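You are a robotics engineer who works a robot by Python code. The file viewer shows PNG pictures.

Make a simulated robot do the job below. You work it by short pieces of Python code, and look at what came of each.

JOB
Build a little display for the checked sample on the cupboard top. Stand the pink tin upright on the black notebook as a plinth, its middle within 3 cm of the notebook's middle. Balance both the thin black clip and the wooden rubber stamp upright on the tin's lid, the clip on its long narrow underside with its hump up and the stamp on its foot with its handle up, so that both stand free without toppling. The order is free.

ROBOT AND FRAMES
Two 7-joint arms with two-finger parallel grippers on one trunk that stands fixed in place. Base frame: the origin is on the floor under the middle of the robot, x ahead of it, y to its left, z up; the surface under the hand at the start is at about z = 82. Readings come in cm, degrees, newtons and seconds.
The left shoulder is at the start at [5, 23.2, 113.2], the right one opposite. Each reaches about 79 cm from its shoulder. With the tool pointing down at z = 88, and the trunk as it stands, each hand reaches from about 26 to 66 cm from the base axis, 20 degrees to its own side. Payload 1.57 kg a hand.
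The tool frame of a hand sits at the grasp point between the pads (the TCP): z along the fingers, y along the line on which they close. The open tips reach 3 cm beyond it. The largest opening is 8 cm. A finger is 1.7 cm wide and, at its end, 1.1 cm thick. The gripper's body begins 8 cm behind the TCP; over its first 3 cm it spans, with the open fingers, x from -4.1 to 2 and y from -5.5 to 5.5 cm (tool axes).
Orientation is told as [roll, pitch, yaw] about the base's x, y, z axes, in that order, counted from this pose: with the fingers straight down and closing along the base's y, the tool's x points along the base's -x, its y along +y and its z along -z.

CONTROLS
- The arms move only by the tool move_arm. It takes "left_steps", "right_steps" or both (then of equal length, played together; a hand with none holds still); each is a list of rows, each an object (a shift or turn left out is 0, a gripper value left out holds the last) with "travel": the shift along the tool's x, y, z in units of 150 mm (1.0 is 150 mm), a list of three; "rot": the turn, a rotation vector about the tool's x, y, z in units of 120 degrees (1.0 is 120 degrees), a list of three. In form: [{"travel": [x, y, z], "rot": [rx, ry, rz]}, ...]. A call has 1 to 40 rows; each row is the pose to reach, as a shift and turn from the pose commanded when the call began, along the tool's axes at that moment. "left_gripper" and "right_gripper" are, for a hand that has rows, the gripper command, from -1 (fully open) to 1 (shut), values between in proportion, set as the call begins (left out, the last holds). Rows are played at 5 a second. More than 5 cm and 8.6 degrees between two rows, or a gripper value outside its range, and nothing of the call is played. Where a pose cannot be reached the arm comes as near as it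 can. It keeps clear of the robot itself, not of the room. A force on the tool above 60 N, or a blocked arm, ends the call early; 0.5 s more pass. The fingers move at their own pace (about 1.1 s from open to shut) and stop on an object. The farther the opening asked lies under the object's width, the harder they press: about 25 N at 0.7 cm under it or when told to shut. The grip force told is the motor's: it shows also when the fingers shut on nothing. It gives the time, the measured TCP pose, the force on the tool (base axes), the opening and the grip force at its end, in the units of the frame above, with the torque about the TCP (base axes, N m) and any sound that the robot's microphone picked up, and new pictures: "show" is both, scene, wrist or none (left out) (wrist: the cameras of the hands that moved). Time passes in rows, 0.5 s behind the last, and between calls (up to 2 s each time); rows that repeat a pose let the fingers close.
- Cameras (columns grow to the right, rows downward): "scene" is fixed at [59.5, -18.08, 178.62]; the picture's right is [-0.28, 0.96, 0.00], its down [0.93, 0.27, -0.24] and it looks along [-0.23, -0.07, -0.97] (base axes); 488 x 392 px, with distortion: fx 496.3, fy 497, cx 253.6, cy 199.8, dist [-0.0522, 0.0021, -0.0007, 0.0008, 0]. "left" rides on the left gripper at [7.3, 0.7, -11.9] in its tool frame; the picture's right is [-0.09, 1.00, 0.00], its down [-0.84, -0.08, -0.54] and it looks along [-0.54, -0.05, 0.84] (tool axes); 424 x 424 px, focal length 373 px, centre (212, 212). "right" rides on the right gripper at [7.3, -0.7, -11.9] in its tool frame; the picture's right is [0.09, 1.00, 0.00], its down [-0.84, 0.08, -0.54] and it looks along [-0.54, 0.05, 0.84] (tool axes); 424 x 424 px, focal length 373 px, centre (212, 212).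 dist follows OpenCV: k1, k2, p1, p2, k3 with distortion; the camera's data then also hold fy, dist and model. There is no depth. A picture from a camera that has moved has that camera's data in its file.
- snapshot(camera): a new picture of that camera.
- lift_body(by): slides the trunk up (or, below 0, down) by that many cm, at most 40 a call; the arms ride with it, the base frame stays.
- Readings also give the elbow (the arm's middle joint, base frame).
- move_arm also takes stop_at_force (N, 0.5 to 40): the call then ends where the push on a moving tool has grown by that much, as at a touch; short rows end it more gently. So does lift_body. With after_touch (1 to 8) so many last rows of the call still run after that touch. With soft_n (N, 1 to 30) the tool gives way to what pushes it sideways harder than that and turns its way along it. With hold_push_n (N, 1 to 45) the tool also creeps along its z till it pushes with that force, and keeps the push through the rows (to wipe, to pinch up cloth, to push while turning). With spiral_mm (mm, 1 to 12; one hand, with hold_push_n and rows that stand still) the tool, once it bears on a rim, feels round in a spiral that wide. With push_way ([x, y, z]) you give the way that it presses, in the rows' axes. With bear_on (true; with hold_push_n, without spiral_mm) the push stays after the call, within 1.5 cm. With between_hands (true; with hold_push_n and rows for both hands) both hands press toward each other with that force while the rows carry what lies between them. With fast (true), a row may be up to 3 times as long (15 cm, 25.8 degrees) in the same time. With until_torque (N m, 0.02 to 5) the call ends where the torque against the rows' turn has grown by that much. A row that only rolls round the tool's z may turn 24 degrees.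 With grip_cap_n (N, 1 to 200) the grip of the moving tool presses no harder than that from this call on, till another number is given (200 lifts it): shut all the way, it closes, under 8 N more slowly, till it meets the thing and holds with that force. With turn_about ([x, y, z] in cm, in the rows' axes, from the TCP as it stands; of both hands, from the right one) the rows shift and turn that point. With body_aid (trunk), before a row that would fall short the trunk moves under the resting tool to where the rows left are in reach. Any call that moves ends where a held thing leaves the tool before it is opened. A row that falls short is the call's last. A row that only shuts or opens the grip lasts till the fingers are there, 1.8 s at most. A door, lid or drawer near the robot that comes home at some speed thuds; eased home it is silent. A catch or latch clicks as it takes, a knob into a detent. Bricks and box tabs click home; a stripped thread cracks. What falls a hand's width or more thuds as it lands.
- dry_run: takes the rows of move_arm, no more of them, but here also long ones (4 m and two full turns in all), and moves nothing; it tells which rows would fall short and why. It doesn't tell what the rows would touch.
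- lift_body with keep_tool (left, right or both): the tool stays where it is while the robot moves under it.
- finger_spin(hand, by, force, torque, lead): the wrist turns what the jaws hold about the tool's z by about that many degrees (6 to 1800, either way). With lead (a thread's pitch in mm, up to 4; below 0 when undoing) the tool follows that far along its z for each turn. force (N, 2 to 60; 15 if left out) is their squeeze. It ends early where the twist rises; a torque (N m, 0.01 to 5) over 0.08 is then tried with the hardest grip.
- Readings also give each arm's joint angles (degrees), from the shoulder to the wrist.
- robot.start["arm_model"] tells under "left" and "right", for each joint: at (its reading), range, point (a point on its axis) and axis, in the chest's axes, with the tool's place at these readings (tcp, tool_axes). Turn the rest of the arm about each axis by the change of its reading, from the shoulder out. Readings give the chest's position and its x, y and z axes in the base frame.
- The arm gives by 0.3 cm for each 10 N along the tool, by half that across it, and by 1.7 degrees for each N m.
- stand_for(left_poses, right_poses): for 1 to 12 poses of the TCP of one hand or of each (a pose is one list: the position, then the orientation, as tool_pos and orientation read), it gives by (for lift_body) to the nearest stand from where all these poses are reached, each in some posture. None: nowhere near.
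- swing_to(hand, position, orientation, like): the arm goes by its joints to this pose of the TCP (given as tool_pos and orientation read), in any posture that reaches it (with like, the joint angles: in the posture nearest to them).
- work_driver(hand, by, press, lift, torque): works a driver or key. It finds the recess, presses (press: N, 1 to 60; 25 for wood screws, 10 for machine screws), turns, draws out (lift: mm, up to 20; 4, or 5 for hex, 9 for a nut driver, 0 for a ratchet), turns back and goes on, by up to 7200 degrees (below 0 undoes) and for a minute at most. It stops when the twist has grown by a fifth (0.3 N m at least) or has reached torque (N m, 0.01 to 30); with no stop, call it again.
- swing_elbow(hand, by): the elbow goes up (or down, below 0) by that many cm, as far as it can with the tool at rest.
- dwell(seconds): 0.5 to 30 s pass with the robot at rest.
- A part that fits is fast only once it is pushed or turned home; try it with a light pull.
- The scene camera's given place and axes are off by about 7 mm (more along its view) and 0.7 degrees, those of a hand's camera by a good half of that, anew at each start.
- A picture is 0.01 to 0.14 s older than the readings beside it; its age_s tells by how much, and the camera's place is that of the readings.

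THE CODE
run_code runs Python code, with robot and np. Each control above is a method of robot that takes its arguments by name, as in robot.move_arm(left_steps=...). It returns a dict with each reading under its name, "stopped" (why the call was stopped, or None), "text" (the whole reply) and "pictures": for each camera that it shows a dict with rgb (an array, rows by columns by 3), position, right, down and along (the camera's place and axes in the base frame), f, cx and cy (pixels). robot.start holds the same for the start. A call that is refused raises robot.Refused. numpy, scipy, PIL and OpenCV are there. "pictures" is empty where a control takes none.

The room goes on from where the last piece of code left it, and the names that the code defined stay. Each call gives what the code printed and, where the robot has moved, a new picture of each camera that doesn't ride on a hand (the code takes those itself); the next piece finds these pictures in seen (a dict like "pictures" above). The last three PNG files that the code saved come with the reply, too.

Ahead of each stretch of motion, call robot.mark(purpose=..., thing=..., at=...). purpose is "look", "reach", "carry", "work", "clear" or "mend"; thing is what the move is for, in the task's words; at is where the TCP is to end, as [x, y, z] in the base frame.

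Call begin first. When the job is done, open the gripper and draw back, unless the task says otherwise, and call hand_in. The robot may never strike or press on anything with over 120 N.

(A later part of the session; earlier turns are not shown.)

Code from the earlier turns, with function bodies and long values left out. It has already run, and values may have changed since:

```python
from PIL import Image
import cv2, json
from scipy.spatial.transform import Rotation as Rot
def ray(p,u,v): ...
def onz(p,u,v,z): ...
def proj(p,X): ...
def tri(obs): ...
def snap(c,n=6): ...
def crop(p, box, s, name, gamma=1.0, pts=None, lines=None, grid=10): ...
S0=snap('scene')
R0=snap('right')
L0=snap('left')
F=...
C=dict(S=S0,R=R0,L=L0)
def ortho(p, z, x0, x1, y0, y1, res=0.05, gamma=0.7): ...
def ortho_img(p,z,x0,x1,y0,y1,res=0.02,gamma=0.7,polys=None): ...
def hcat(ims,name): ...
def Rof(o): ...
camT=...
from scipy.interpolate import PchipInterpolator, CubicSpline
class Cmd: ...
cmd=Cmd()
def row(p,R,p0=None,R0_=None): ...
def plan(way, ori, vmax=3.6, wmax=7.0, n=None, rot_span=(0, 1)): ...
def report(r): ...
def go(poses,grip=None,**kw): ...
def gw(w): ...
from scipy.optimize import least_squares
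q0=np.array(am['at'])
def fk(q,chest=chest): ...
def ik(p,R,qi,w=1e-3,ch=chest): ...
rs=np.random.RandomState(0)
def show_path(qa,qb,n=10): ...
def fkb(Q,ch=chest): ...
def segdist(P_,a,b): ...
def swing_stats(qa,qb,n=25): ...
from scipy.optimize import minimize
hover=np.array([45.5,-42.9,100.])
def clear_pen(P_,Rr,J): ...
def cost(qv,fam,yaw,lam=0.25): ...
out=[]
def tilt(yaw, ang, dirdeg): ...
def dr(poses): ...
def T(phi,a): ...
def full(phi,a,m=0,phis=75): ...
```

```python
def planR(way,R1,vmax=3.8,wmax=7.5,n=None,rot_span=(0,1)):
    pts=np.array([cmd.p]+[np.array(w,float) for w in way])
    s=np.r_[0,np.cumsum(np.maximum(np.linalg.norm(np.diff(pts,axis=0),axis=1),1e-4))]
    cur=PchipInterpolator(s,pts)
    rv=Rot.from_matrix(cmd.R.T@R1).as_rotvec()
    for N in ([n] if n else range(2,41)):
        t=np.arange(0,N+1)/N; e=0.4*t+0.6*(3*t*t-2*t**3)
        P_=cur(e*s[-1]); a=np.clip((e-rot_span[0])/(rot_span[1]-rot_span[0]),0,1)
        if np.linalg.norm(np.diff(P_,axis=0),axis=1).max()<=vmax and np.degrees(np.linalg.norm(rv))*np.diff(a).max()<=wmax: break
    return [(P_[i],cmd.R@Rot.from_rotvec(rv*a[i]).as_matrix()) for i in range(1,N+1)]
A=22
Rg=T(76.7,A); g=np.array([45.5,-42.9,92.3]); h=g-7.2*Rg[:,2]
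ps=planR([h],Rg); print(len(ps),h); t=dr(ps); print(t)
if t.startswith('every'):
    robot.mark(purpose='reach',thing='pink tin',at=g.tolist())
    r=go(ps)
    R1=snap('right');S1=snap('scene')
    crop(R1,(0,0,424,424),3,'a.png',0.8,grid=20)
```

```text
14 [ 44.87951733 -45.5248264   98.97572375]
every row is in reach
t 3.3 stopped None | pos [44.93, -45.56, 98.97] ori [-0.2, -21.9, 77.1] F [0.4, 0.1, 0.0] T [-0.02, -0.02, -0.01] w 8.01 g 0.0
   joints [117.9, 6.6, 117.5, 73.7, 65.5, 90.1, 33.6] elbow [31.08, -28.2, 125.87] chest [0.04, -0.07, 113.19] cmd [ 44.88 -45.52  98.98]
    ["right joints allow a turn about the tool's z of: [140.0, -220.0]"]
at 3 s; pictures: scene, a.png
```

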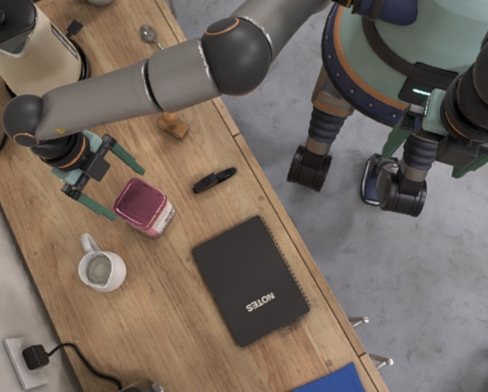

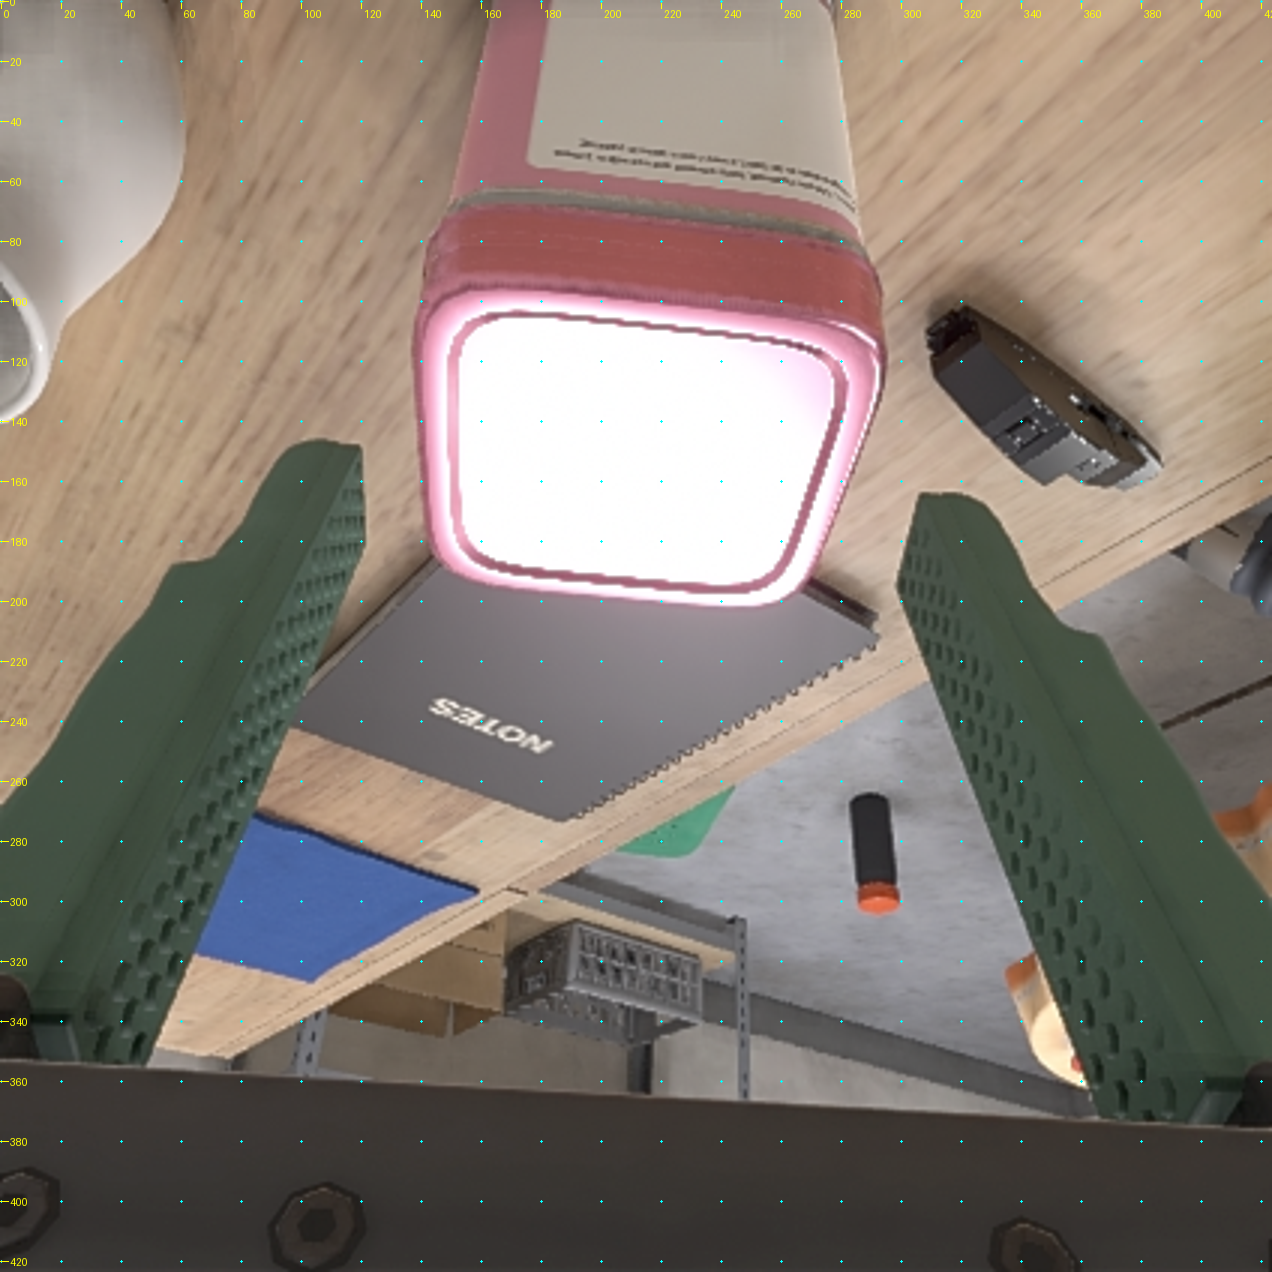

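```python
crop(R1,(125,50,305,225),7,'a.png',0.9)
crop(R1,(295,90,400,175),12,'b.png',0.45)
crop(R1,(85,180,305,305),6,'c.png',0.7)
```

```text
at 3 s; pictures: a.png, b.png, c.png
```

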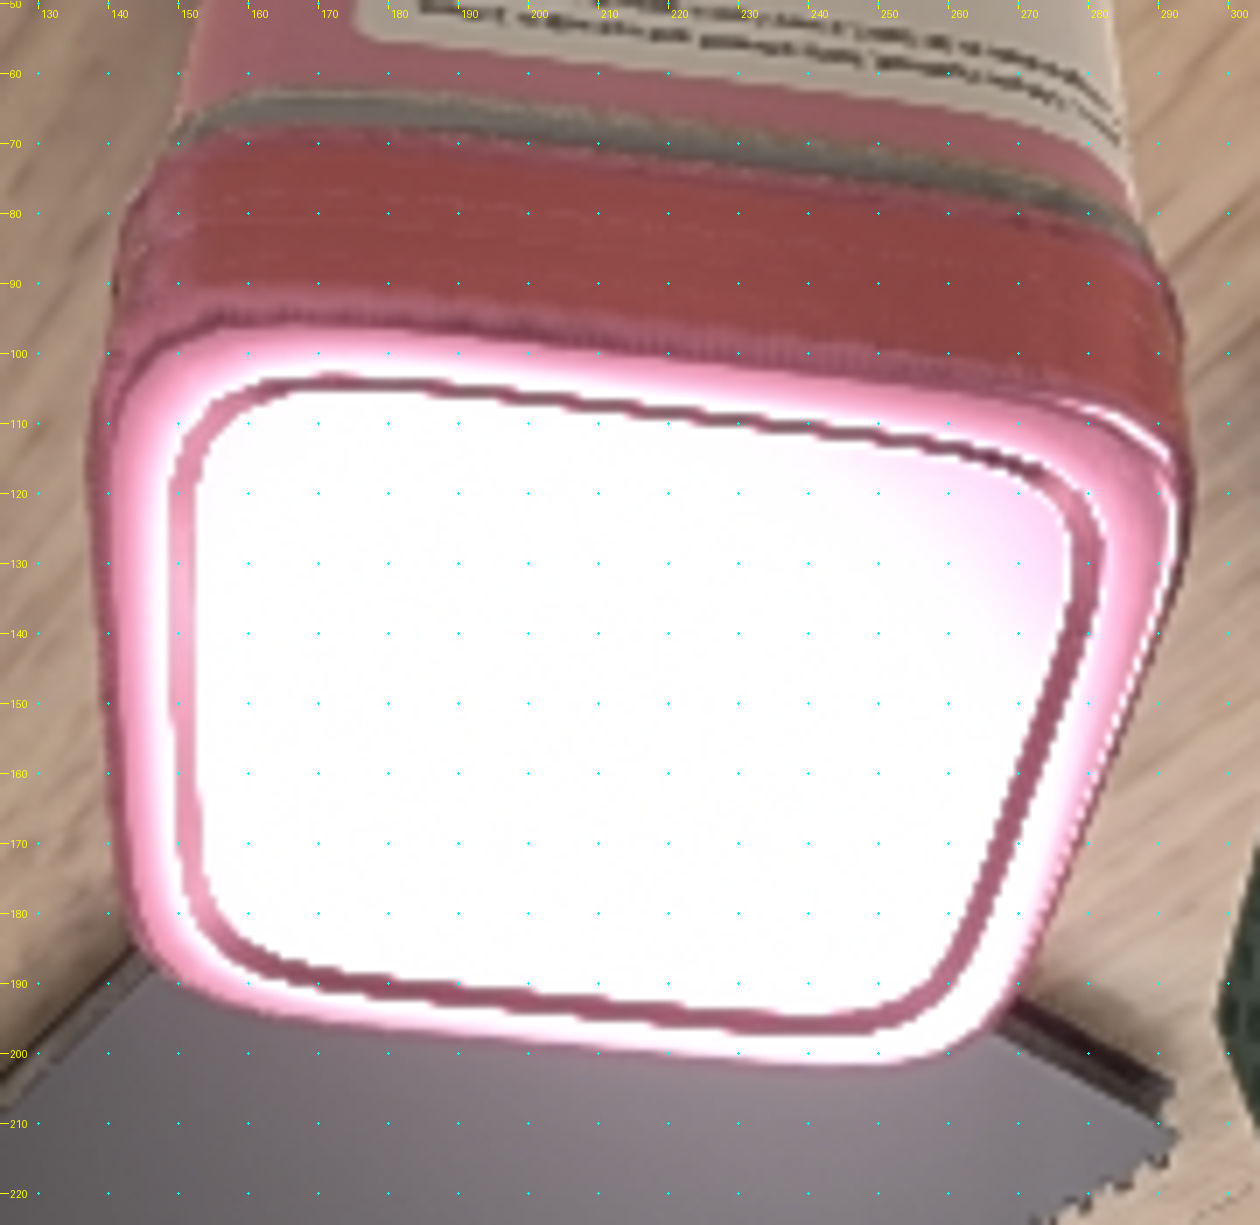

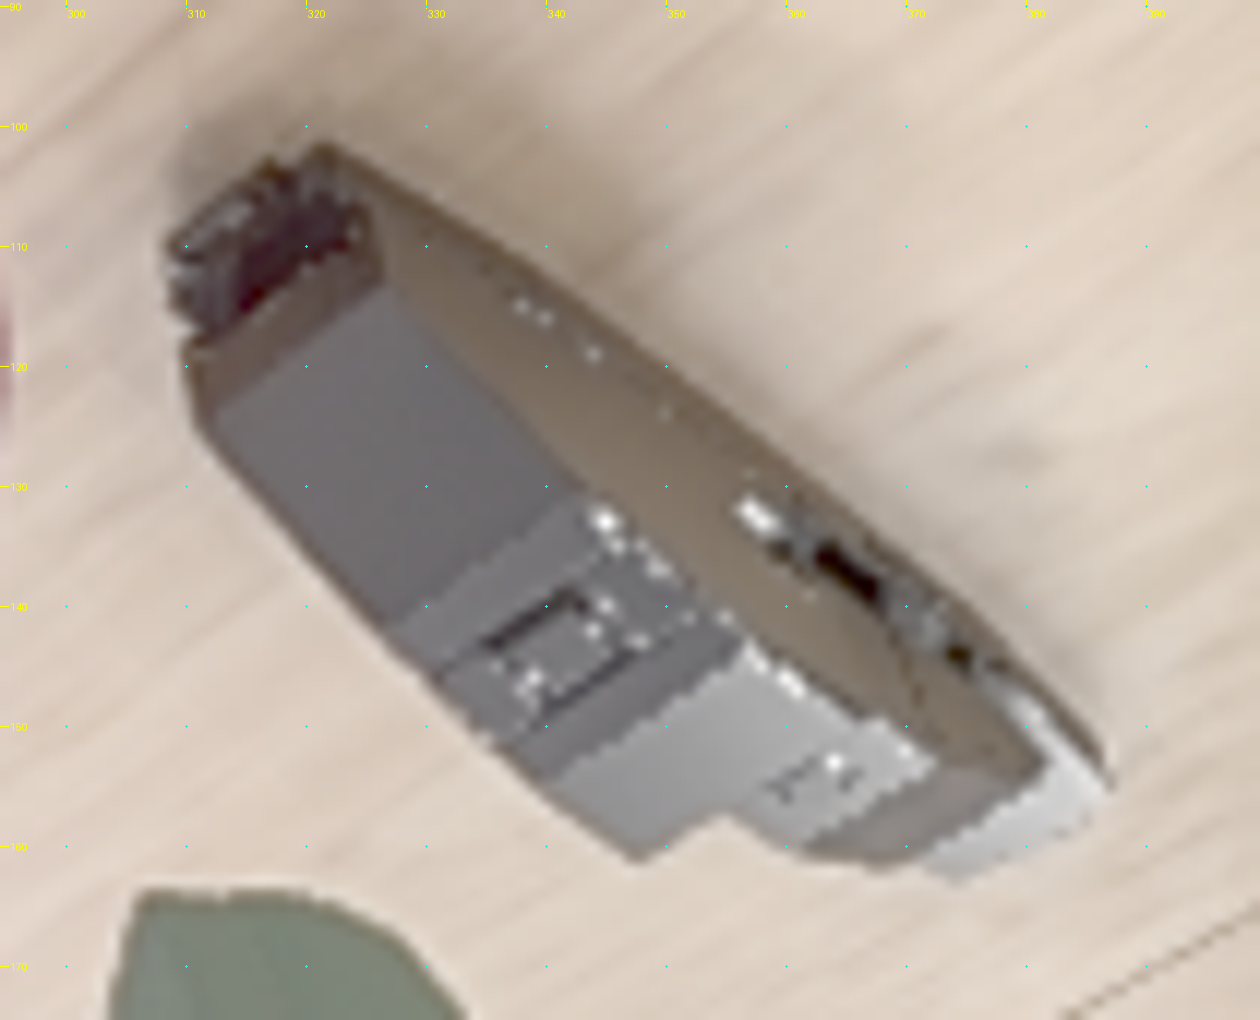

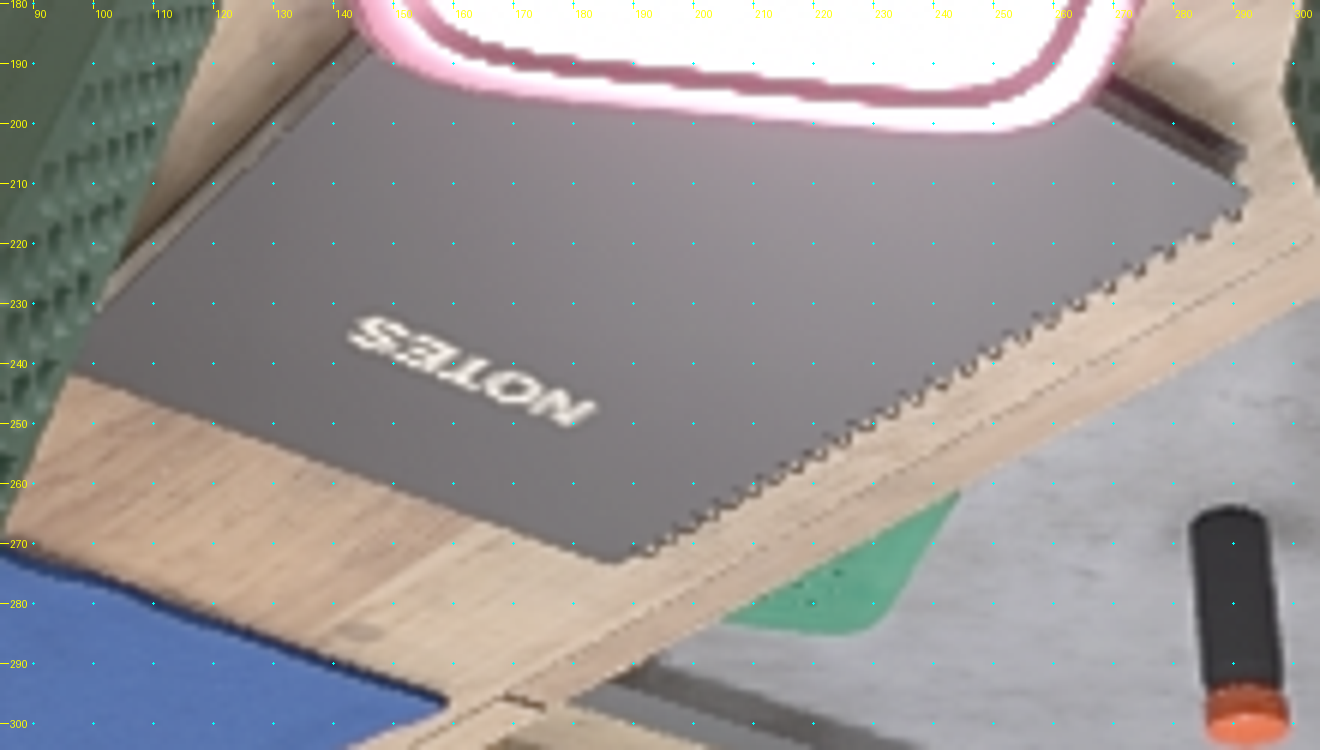

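```python
def corr(p,x):
    # x: shift (cm) and turn (deg) in the camera's own axes
    M=np.c_[p['right'],p['down'],p['along']]; U,_,Vt=np.linalg.svd(M); M=U@Vt
    q=dict(p); q['position']=np.array(p['position'])+M@x[:3]; M2=M@Rot.from_rotvec(np.radians(x[3:6])).as_matrix()
    q['right'],q['down'],q['along']=M2.T; return q
F['nbA']['R1']=(293.2,211.4);F['nbC']['R1']=(187.5,274);F['O']['R1']=(170.3,244.5);F['spot3']['R1']=(144.6,284.8)
F['clipsq']['R1']=(341.5,143.5);F['cliphumpL']['R1']=(347.5,161.5)
F['cloth']=dict(L=(255,212.7),R1=(159.5,296.8),S=(352.8,361.8))
F['gap']=dict(L=(261,205),R1=(168.3,295.3))
use=['spot1','spot2','spot3','nbA','nbB','nbC','nbD','O','clipsq','cliphumpL','cloth','gap']
C['R1']=R1
def sd_rsq(P2,cx,cy,th,h,r):
    c,s=np.cos(np.radians(th)),np.sin(np.radians(th));d=P2-[cx,cy];a=np.abs(np.c_[d@[c,s],d@[-s,c]])-(h-r)
    return np.linalg.norm(np.maximum(a,0),axis=1)+np.minimum(a.max(1),0)-r
def rsq(cx,cy,th,h,r,z):
    o=[]
    for k in range(4):
        cc=(h-r)*np.sqrt(2)*np.array([np.cos(np.radians(45+90*k+th)),np.sin(np.radians(45+90*k+th))])
        for a in np.radians(np.linspace(0,90,8)+90*k+th): o.append([cx+cc[0]+r*np.cos(a),cy+cc[1]+r*np.sin(a),z])
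    return np.array(o+o[:1])
lidR1=[(137,118),(138,135),(139.5,155),(141.5,175),(143.5,184.5),(150,190.5),(160,193.8),(180,196.8),(210,199.4),(240,202),(255,201),(265,197),(272,187.5),(280,167.5),(288,146),(293.5,130)]
grooveR1=[(170,104),(190,105),(220,108.4),(250,112.3),(270,116.3),(279.5,128),(278,140),(271.5,160),(265,179),(258,191),(245,196),(220,194.3),(190,191.5),(165,188),(155,182.5),(151.3,170),(150.3,150),(150.3,125),(155,109.5)]
lidR0=[(176,170),(175.6,178),(180,183.7),(190,187.3),(200,190.5),(212,194),(222,195.7),(229,193),(233.5,185),(240,171),(245,160),(247,153)]
lidS0=[(111.8,206),(115,199.7),(120,192.3),(126,183.5),(130,178.3),(135,176.7),(141,179.3),(150,184.4),(158,189),(114,212),(120,216.5)]
tips=[(120.0,147.6),(121.5,181.5),(306.5,163.4),(298.2,195.5)]
def unpack(x): return x[:6],x[6:12],x[12:18],x[18:26],x[26:28],x[28:].reshape(-1,3)
def cams(x):
    xr,xl,xs=x[:6],x[6:12],x[12:18]
    return dict(S=corr(S0,xs),L=corr(L0,xl),R=corr(R0,xr),R1=corr(R1,xr))
def resid(x):
    xr,xl,xs,lid,ex,X=unpack(x);c=cams(x);o=[]
    o+=list(xr/np.array([.23]*3+[.23]*3))+list(xl/np.array([.23]*6))+list(xs/np.array([.4,.4,.8,.4,.4,.4]))
    for k,Xk in zip(use,X):
        for cn,uv in F[k].items(): o+=list((proj(c[cn],Xk)[0]-uv)/(0.7 if cn!='S' else 0.5))
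    d=dict(zip(use,X))
    o+=[(d[k][2]-ex[0])/.05 for k in('spot1','spot2','spot3','gap')]+[(d[k][2]-d['O'][2])/.08 for k in('nbA','nbB','nbC','nbD')]
    cx,cy,th,hh,rr,z,hg,rg=lid
    for cn,L,sg in(('R1',lidR1,.04),('R',lidR0,.07),('S',lidS0,.12)):
        o+=list(sd_rsq(np.array([onz(c[cn],u,v,z-.08)[:2] for u,v in L]),cx,cy,th,hh,rr)/sg)
    o+=list(sd_rsq(np.array([onz(c['R1'],u,v,z-.03)[:2] for u,v in grooveR1]),cx,cy,th,hg,rg)/.04)
    ct=corr(camT,xr);w=ex[1]
    o+=list(((proj(ct,[[w,-4,3],[-w,-4,3],[w,4,3],[-w,4,3]])-tips)/1.0).ravel())
    return np.array(o)
X0=[tri([(C[c],*uv) for c,uv in F[k].items()])[0] for k in use]
x0=np.r_[np.zeros(18),[45.5,-42.9,-13.3,3.72,1.2,93.3,3.2,1.0],[82.2,.8],np.ravel(X0)]
s=least_squares(resid,x0,loss='soft_l1');xr,xl,xs,lid,ex,X=unpack(s.x)
np.set_printoptions(suppress=True,linewidth=160)
print('cost',s.cost,len(s.fun));print(xr.round(2),xl.round(2),xs.round(2));print('lid',lid.round(2),ex.round(2))
for k,Xk in zip(use,X):print(k,Xk.round(2))
print(s.fun.round(1))
cc=cams(s.x)
crop(cc['R1'],(110,0,320,225),5,'a.png',0.9,lines=[proj(cc['R1'],rsq(*lid[:5],z)) for z in (lid[5]-.08,lid[5]-1.6)])
gl=Rg.T@(np.r_[lid[:2],lid[5]]-np.array(cmd.last['right_tool_pos']));print('lid centre in tool',gl)
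```

```text
cost 25.62521762021173 166
[-0.16 -0.26  0.05 -0.47  0.36  0.24] [ 0.01  0.03  0.16  0.04  0.19 -0.03] [ 0.14 -0.04  0.4  -0.09  0.16 -0.51]
lid [ 45.66 -42.76 -14.11   3.73   1.41  93.74   3.13   1.24] [82.27  0.82]
spot1 [ 36.04 -22.95  82.28]
spot2 [ 51.81 -33.11  82.28]
spot3 [62.71 -2.05 82.28]
nbA [ 39.68 -22.42  83.38]
nbB [ 49.89 -32.86  83.43]
nbC [54.43 -7.89 83.45]
nbD [ 64.64 -18.36  83.45]
O [ 54.94 -16.55  83.44]
clipsq [ 36.41 -33.9   84.83]
cliphumpL [ 35.63 -31.96  85.11]
cloth [61.24  2.2  82.66]
gap [59.95  3.14 82.26]
[-0.7 -1.1  0.2 -2.1  1.5  1.   0.1  0.1  0.7  0.2  0.8 -0.1  0.3 -0.1  0.5 -0.2  0.4 -1.3  0.4 -0.2 -0.4  0.   0.1  0.1 -0.1 -0.2 -0.2  0.2  0.4 -0.2  0.3
  0.2 -0.2 -0.4 -0.2 -0.4  0.   0.3  1.7  0.1 -1.7  0.8  0.4 -0.  -0.1 -0.8 -0.   1.   0.3 -0.1  0.7 -0.8 -0.3 -0.6  0.2  0.7 -1.  -0.2 -0.3  0.1  0.3 -0.4
 -0.1  1.   0.3 -0.4 -0.2 -2.6 -0.4 -0.1 -1.1  0.8  1.3  0.2  0.5 -0.2  0.5  1.7 -0.5  0.7  1.6 -0.   0.6  0.9 -0.1 -0.4 -0.1 -0.7 -0.3 -0.1 -0.1  1.3  0.
  0.   0.2 -0.3 -0.8 -0.2  0.1  0.2 -0.3 -0.1 -0.2 -1.   0.4  1.  -0.6  1.2  0.9  0.6 -0.4  0.2  0.1  0.3 -0.2 -1.   0.1 -0.5 -0.1  0.2  0.5  0.2 -0.9 -0.6
 -0.7 -0.1  0.1  0.7  0.  -0.1 -0.1 -0.2 -0.   0.  -0.3 -0.   0.2 -0.2  0.6  0.1  0.8  0.7 -0.2 -0.3 -0.9 -0.4  0.3  0.6  0.3  0.2 -0.4 -0.5 -0.9  0.4 -0.
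  0.3 -0.7  0.6 -0.   0.   0.  -0.  -1.  -0.3 -0.9 -0.2]
lid centre in tool [-0.72536237 -0.06815727  5.9341551 ]
at 3 s; pictures: a.png
```

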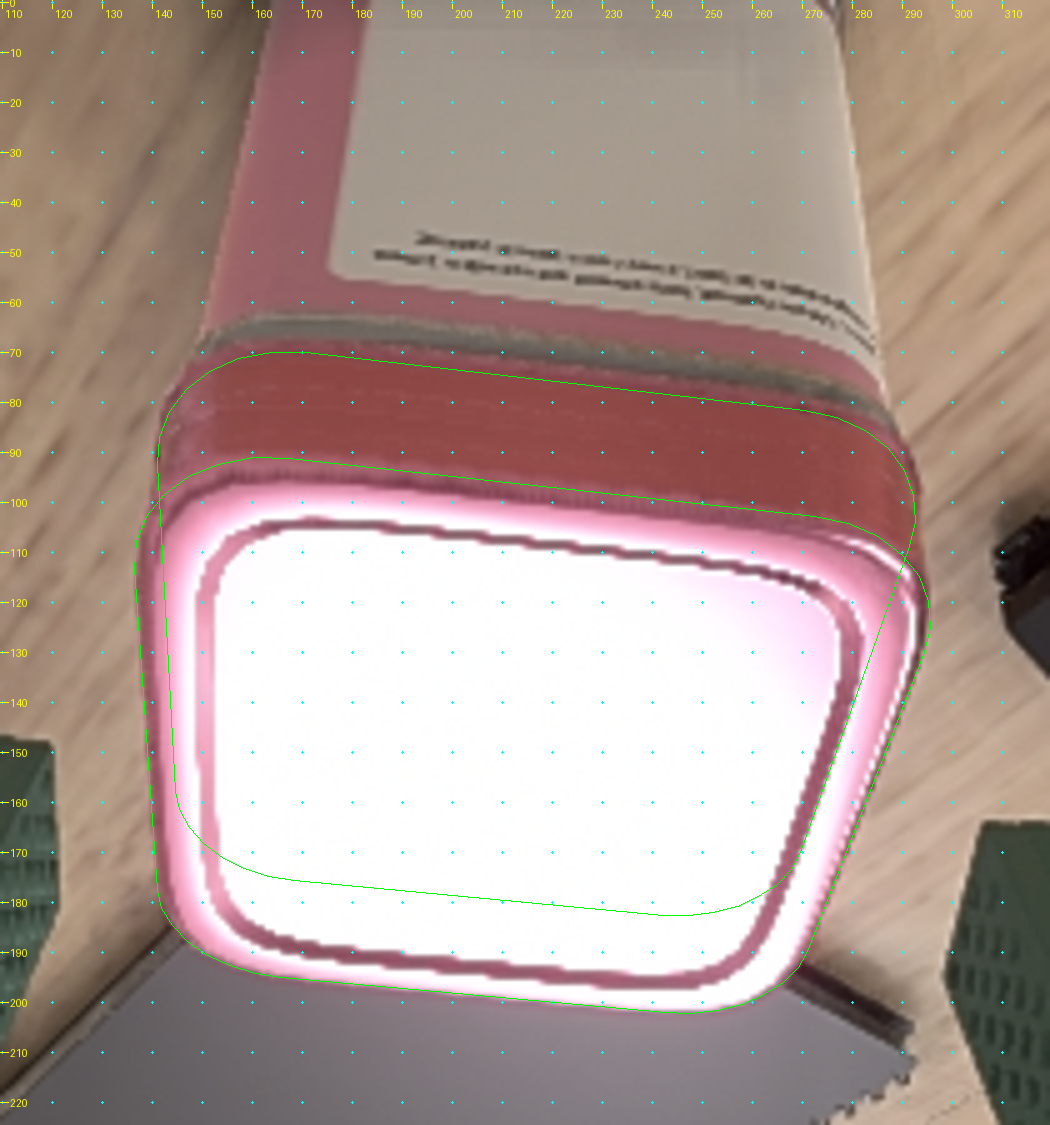

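```python
XR,XS=xr.copy(),xs.copy(); LID0=lid.copy(); PTS=dict(zip(use,X)); ZT=ex[0]
Rg=T(75.7,A); g=np.array([45.62,-42.74,92.5])
robot.mark(purpose='reach',thing='pink tin',at=g.tolist())
r=go(planR([g],Rg,vmax=2.0,rot_span=(0,.4)),stop_at_force=6)
if not r['stopped']:
    r=go([(cmd.p,cmd.R)],grip=gw(6.6))
R2=corr(snap('right',3),XR); crop(R2,(0,0,424,424),2,'a.png',0.8,grid=20)
```

```text
t 5.4 stopped stopped in row 3 (right hand): the force on the tool changed by as much as was asked; the commanded pose now lies on the row's line, as far along as the tool got | pos [45.28, -44.3, 96.35] ori [-0.1, -21.8, 76.0] F [0.2, -0.5, 0.4] T [0.01, 0.02, -0.02] w 8.01 g 0.0
   joints [115.7, 4.9, 119.2, 76.6, 68.0, 86.9, 33.3] elbow [31.79, -27.45, 125.05] chest [0.02, -0.05, 113.18] cmd [ 45.28 -44.3   96.35]
    ["right joints allow a turn about the tool's z of: [140.0, -220.0]", "stopped in row 3 (right hand): the force on the tool changed by as much as was asked; the commanded pose now lies on the row's line, as far along as the tool got"]
at 5 s; pictures: scene, a.png
```

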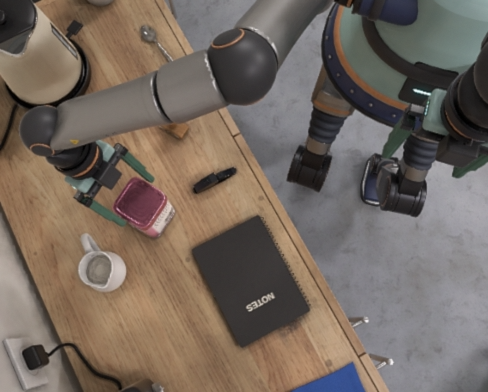

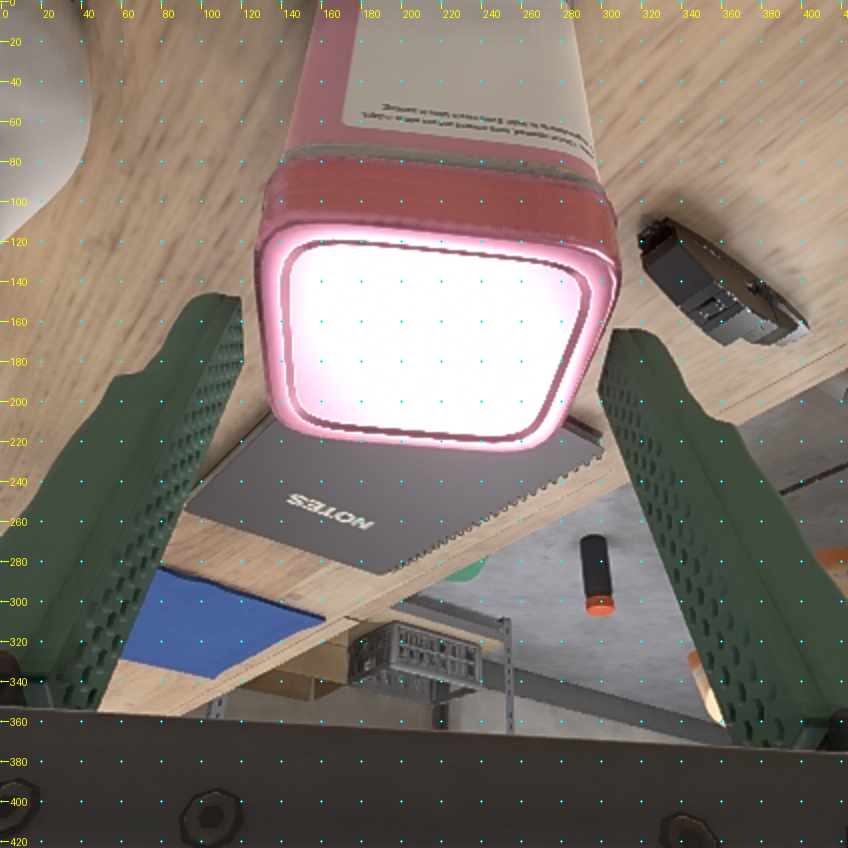

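```python
R2=corr(snap('right',6),XR);S2=snap('scene')
print(r['text'])
rt=Rof(r['right_orientation']);tp=np.array(r['right_tool_pos'])
fing=[proj(R2,np.array([[.82,y,-3],[.82,y,3],[-.82,y,3],[-.82,y,-3]])@rt.T+tp) for y in(-4,4)]
crop(R2,(100,60,330,240),5,'a.png',0.9,lines=[proj(R2,rsq(*LID0[:5],z)) for z in (LID0[5]-.08,LID0[5]-1.6)]+fing)
hcat([crop(p,(60,130,190,250),6,'b.png',0.7) for p in (S1,S2)],'b.png')
```

```text
time_s: 5.4
left_tool_pos: [34.63, -2.69, 122.06]
left_orientation: [0.0, 0.0, 0.0]
left_force: [-0.3, 1.2, 0.0]
left_ft_torque: [-0.01, 0.03, -0.01]
left_width: 8.01
left_grasp_force: 0.0
left_joint angles: [123.6, 1.9, -72.9, 71.8, -60.8, 115.0, -98.3]
left_elbow: [29.24, 22.43, 129.91]
right_tool_pos: [45.28, -44.3, 96.35]
right_orientation: [-0.1, -21.8, 76.0]
right_force: [0.2, -0.5, 0.4]
right_ft_torque: [0.01, 0.02, -0.02]
right_width: 8.01
right_grasp_force: 0.0
right_joint angles: [115.7, 4.9, 119.2, 76.6, 68.0, 86.9, 33.3]
right_elbow: [31.79, -27.45, 125.05]
right joints allow a turn about the tool's z of: [140.0, -220.0]
trunk travel left (down, up): [-30.2, 14.1]
chest position: [0.02, -0.05, 113.18]
chest axes: [[1.0, 0.0, 0.0003], [0.0, 1.0, -0.0001], [-0.0003, 0.0001, 1.0]]
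stopped in row 3 (right hand): the force on the tool changed by as much as was asked; the commanded pose now lies on the row's line, as far along as the tool got
at 5 s; pictures: a.png, b.png
```

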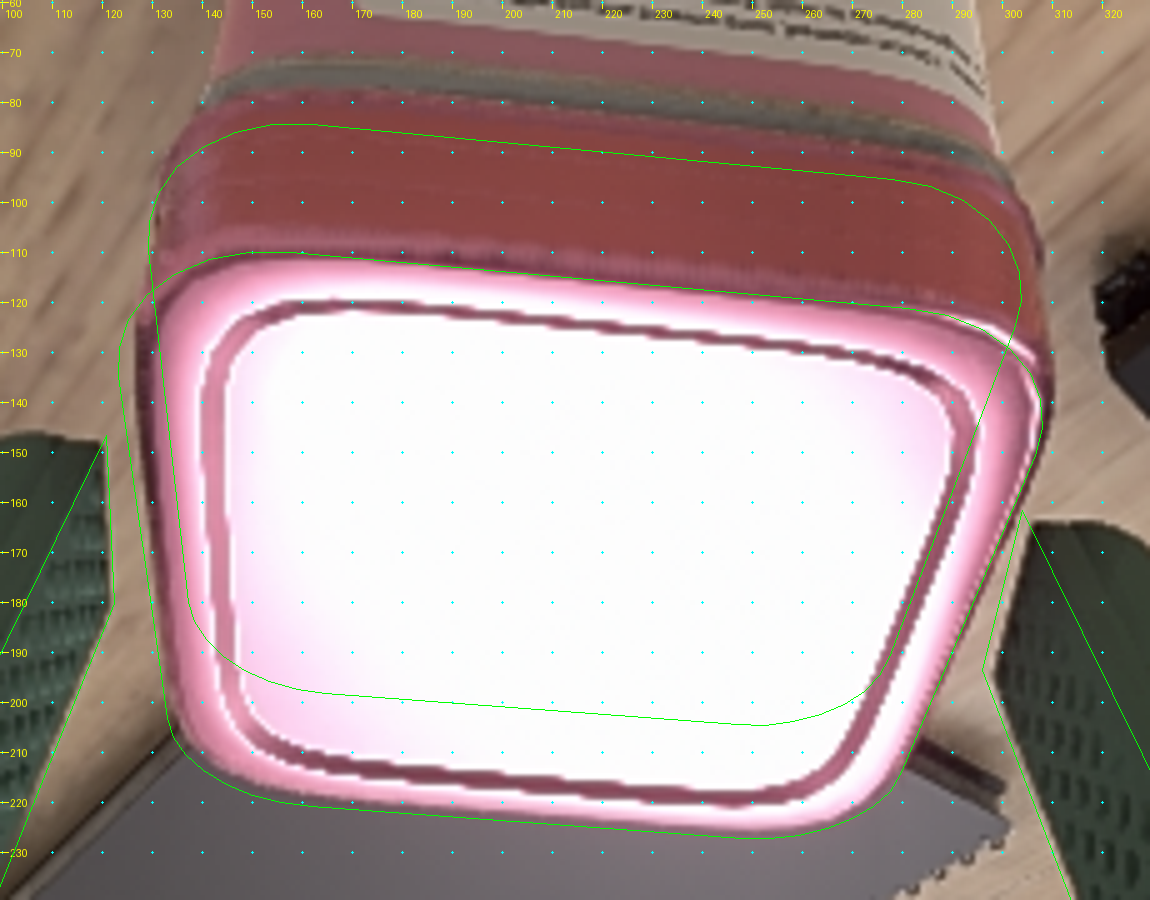

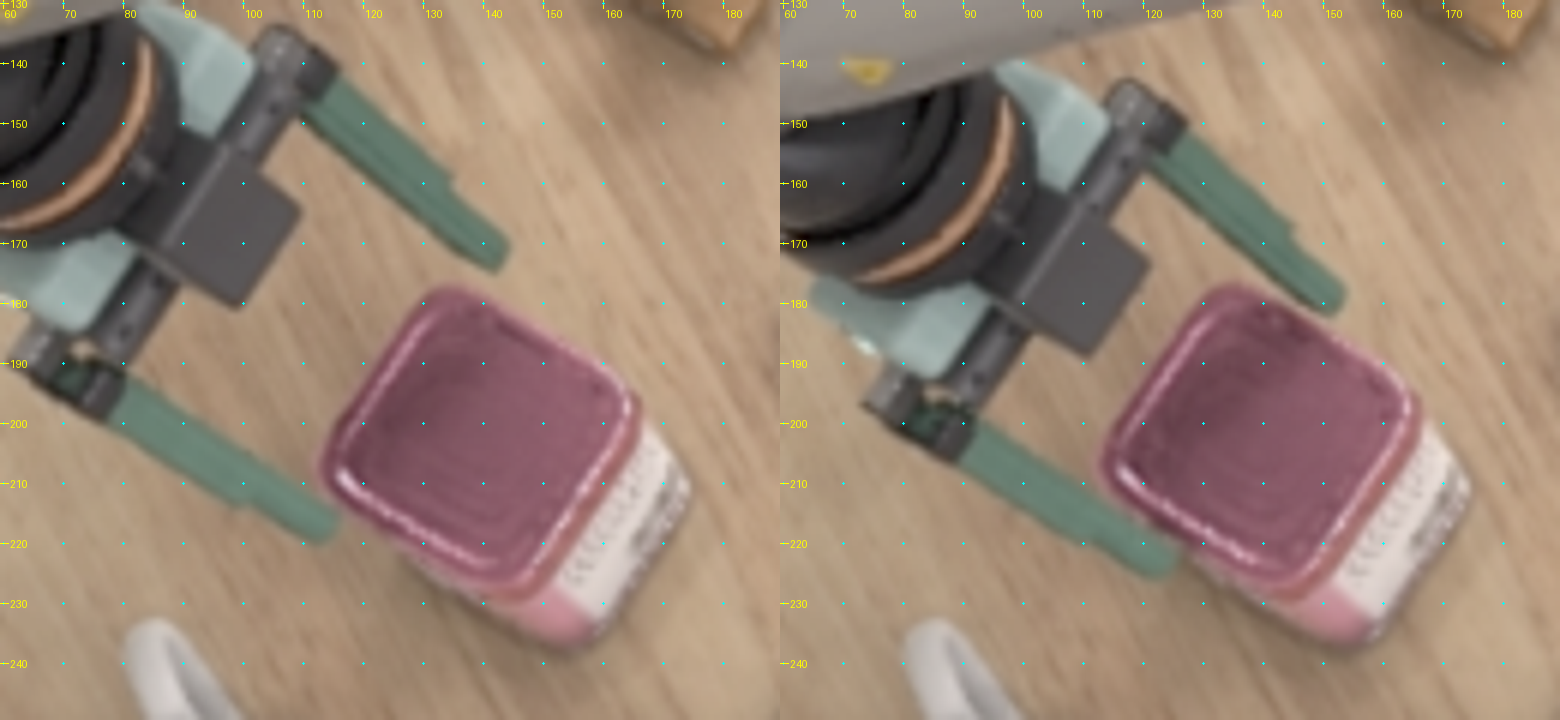

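```python
def reg(a,b,box):
    x0,y0,x1,y1=box
    ga=cv2.cvtColor(a['rgb'],cv2.COLOR_RGB2GRAY).astype(np.float32)[y0:y1,x0:x1];gb=cv2.cvtColor(b['rgb'],cv2.COLOR_RGB2GRAY).astype(np.float32)[y0:y1,x0:x1]
    W=np.eye(2,3,dtype=np.float32);c,W=cv2.findTransformECC(ga,gb,W,cv2.MOTION_TRANSLATION,(3,200,1e-6),None,1);return round(c,3),W[:,2].round(2)
for nm,b in (('tin foot',(150,212,180,242)),('tin side',(155,192,180,222)),('lid far corner',(132,212,158,236)),('notes',(240,285,280,318)),('clip',(188,160,242,198))):
    print(nm,reg(S0,S1,b),reg(S1,S2,b))
print('nbA',proj(R2,PTS['nbA']),'nbC',proj(R2,PTS['nbC']),'O',proj(R2,PTS['O']),'nbD',proj(R2,PTS['nbD']),'cloth',proj(R2,PTS['cloth']))
for p,rr in ((R2,r),):
    rt=Rof(rr['right_orientation']);tp=np.array(rr['right_tool_pos']);pp=robot.snapshot(camera='right')['pictures']['right']
    print(rt.T@(pp['position']-tp),rt.T@pp['right'],rt.T@pp['down'],rt.T@pp['along'])
crop(R2,(85,195,310,320),6,'c.png',0.7,pts=proj(R2,[PTS[k] for k in ('nbA','nbC','O','nbD','cloth','spot3')]))
crop(R2,(105,125,165,215),12,'a.png',0.8);crop(R2,(265,125,325,215),12,'b.png',0.8)
hcat([Image.open('a.png'),Image.open('b.png')],'a.png')
import os;os.remove('b.png')
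```

```text
tin foot (0.996, array([0.02, 0.03], dtype=float32)) (0.976, array([-0.16, -0.13], dtype=float32))
tin side (0.994, array([0.01, 0.  ], dtype=float32)) (0.988, array([-0.  , -0.06], dtype=float32))
lid far corner (0.969, array([-0.  ,  0.09], dtype=float32)) (0.96, array([-0.2 , -0.27], dtype=float32))
notes (1.0, array([0.01, 0.  ], dtype=float32)) (1.0, array([ 0.  , -0.01], dtype=float32))
clip (0.999, array([0.01, 0.01], dtype=float32)) (1.0, array([-0.02, -0.01], dtype=float32))
nbA [[302.37846894 224.80767241]] nbC [[190.63290643 288.04061821]] O [[172.16158287 259.16915621]] nbD [[ 90.88472012 256.11456505]] cloth [[162.9267167  309.84220575]]
[  7.38346689  -0.64698477 -12.11752563] [ 0.09254944  0.99568771 -0.00062835] [-0.83712523  0.07739357 -0.54135969] [-0.53898256  0.05074604  0.84080954]
at 5 s; pictures: c.png, a.png
```

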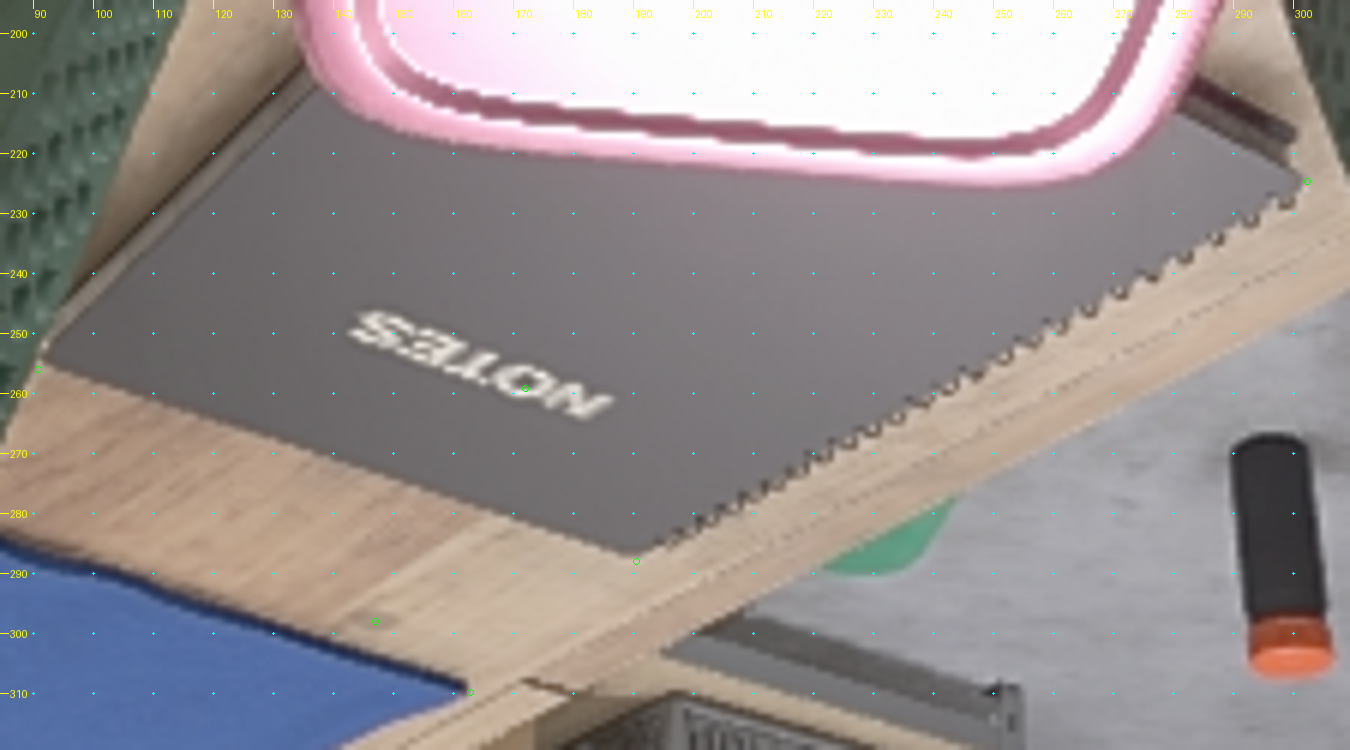

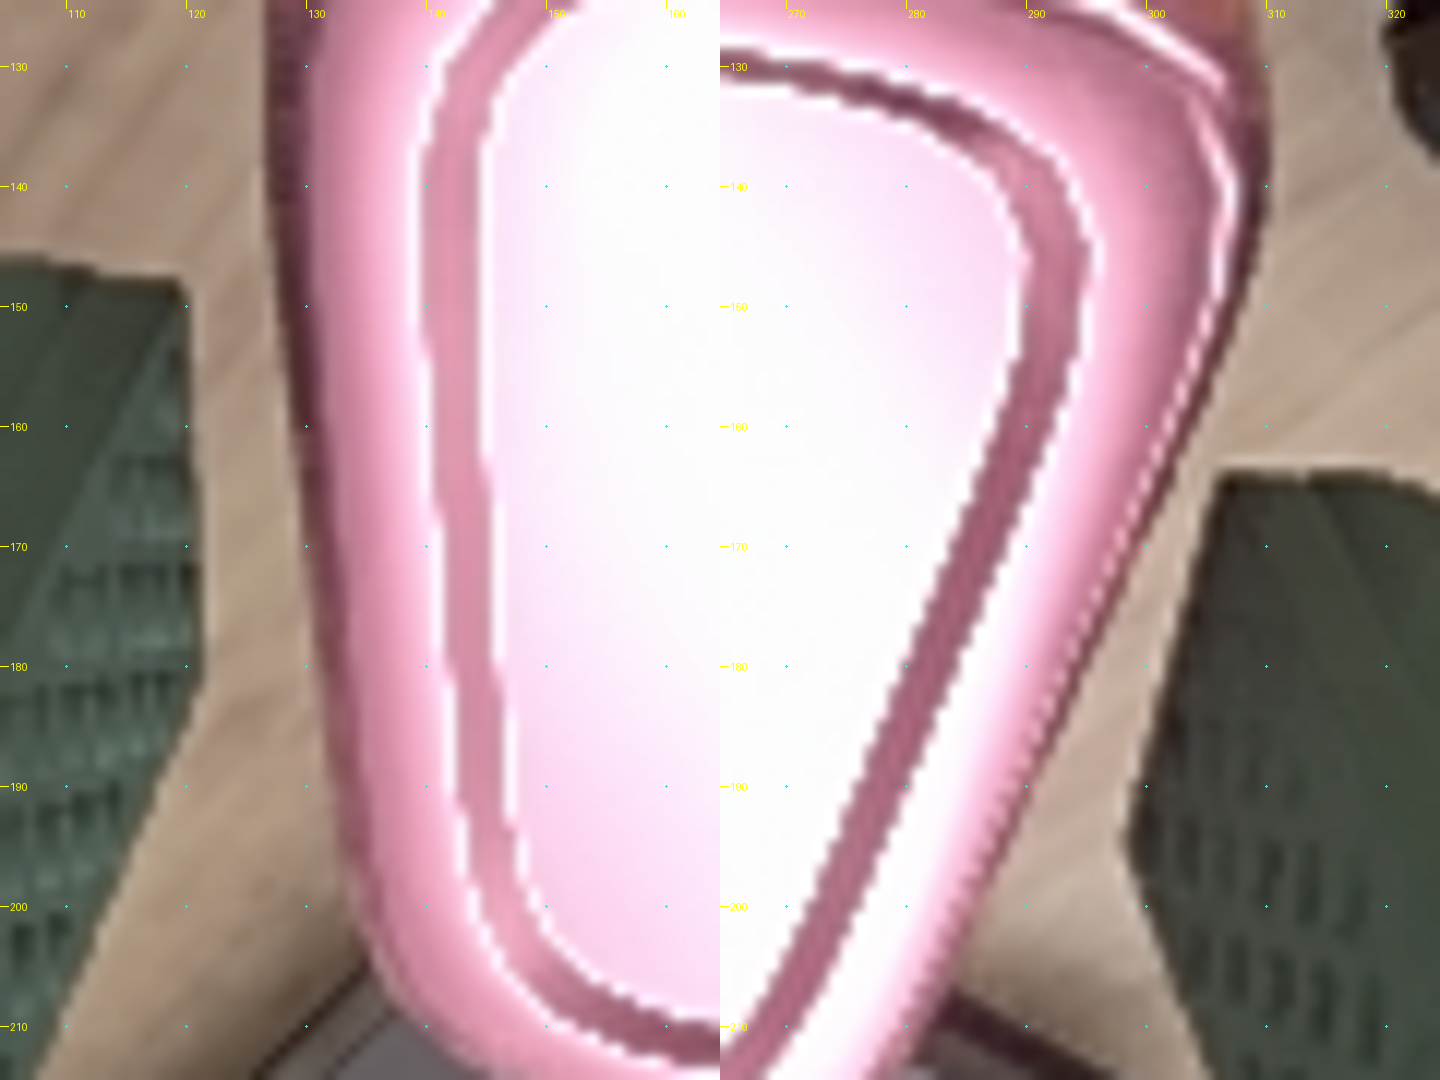

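```python
sn=robot.snapshot(camera='right');print([k for k in sn.keys()]);print(sn['text'])
def edge_pts(p,pred,half=6,chan='grad'):
    pass
img=R2['rgb'].astype(float)
sat=img[...,0]-img[...,1]   # pinkness
L=[]
for v in range(130,205,6):
    rowv=img[v,:,1]; g_=np.gradient(rowv)
    u0=int(126+(v-130)*0.11)-3; k=u0+np.argmin(g_[u0:u0+6]); w_=np.clip(-g_[k-1:k+2],0,None); L.append((np.dot(w_,np.arange(k-1,k+2))/w_.sum(),v))
for v in range(145,200,6):
    rowv=img[v,:,1]; g_=np.gradient(rowv)
    u0=int(round(310.5-(v-145)*0.46))-1; k=u0+np.argmax(g_[u0:u0+4]); w_=np.clip(g_[k-1:k+2],0,None); L.append((np.dot(w_,np.arange(k-1,k+2))/w_.sum(),v))
L+=[(160,218.6),(190,221),(220,223.6),(250,225.3)]
print(np.round(L,1).tolist())
gv=[(170,120.3),(200,122.8),(230,125.8),(260,128.8),(292,148),(287,165),(279,187),(245,219.3),(210,216.5),(175,213.4),(144.7,190),(143,165),(141.8,140)]
ct=corr(camT,XR); rt=Rof(r['right_orientation'])
cw=dict(ct);cw['position']=rt@ct['position']
for k in('right','down','along'):cw[k]=rt@ct[k]
def f(x):
    return np.r_[sd_rsq(np.array([onz(cw,u,v,x[3]-.08)[:2] for u,v in L]),x[0],x[1],x[2],LID0[3],LID0[4]),sd_rsq(np.array([onz(cw,u,v,x[3]-.03)[:2] for u,v in gv]),x[0],x[1],x[2],LID0[6],LID0[7])]
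s2=least_squares(f,[.3,1.4,-14,-2.7]);print(s2.x.round(2),s2.fun.round(2))
rel=np.r_[s2.x[:2],s2.x[3]];print('lid centre in tool',(rt.T@rel).round(2))
```

```text
['stopped', 'text', 'taken', 'pictures']
taken
[[126.7, 130.0], [126.5, 136.0], [126.8, 142.0], [127.5, 148.0], [128.1, 154.0], [128.7, 160.0], [129.5, 166.0], [130.1, 172.0], [130.7, 178.0], [131.1, 184.0], [132.1, 190.0], [132.9, 196.0], [129.8, 202.0], [309.6, 145.0], [307.7, 151.0], [305.5, 157.0], [302.9, 163.0], [300.4, 169.0], [297.7, 175.0], [295.0, 181.0], [292.4, 187.0], [289.7, 193.0], [287.3, 199.0], [160.0, 218.6], [190.0, 221.0], [220.0, 223.6], [250.0, 225.3]]
[  0.33   1.53 -15.14  -2.84] [-0.05 -0.02 -0.01 -0.01 -0.01 -0.01 -0.01 -0.01 -0.01  0.   -0.01 -0.02  0.18 -0.04 -0.03 -0.    0.    0.01  0.01  0.02  0.02  0.02  0.04  0.06  0.04  0.04
 -0.04 -0.01  0.02  0.02  0.03 -0.05 -0.05 -0.01 -0.03 -0.02 -0.03 -0.02 -0.02 -0.04]
lid centre in tool [-0.4   0.05  3.22]
at 5 s; pictures: none, as the robot has not moved
```

```python
cmd.R=T(75.7,A)
Rg=T(75.0,A)
d=np.array([np.cos(np.radians(75)),np.sin(np.radians(75)),0]); ytool=Rg[:,1]
p1=cmd.p+0.07*ytool
g=p1+d*1.55+np.array([0,0,-4.0])
robot.mark(purpose='reach',thing='pink tin',at=g.tolist())
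ps=[(p1+(g-p1)*a,Rg) for a in (0.02,0.12,0.3,0.55,0.8,1.0)]
r=go(ps,stop_at_force=8)
if not r['stopped']:
    r=go([(cmd.p,cmd.R)],grip=gw(6.6))
R3=corr(snap('right',3),XR); crop(R3,(0,0,424,424),2,'a.png',0.8,grid=20)
```

```text
t 6.6 stopped stopped in row 3 (right hand): the force on the tool changed by as much as was asked; the commanded pose now lies on the row's line, as far along as the tool got | pos [45.25, -44.31, 96.33] ori [0.0, -21.9, 75.3] F [-0.4, -0.6, 1.5] T [0.04, 0.06, 0.03] w 8.0 g 0.1
   joints [115.7, 4.8, 119.1, 76.8, 68.3, 86.9, 33.8] elbow [31.79, -27.45, 125.05] chest [0.01, -0.04, 113.18] cmd [ 45.25 -44.31  96.33]
    ["right joints allow a turn about the tool's z of: [140.0, -220.0]", "stopped in row 3 (right hand): the force on the tool changed by as much as was asked; the commanded pose now lies on the row's line, as far along as the tool got"]
at 7 s; pictures: scene, a.png
```

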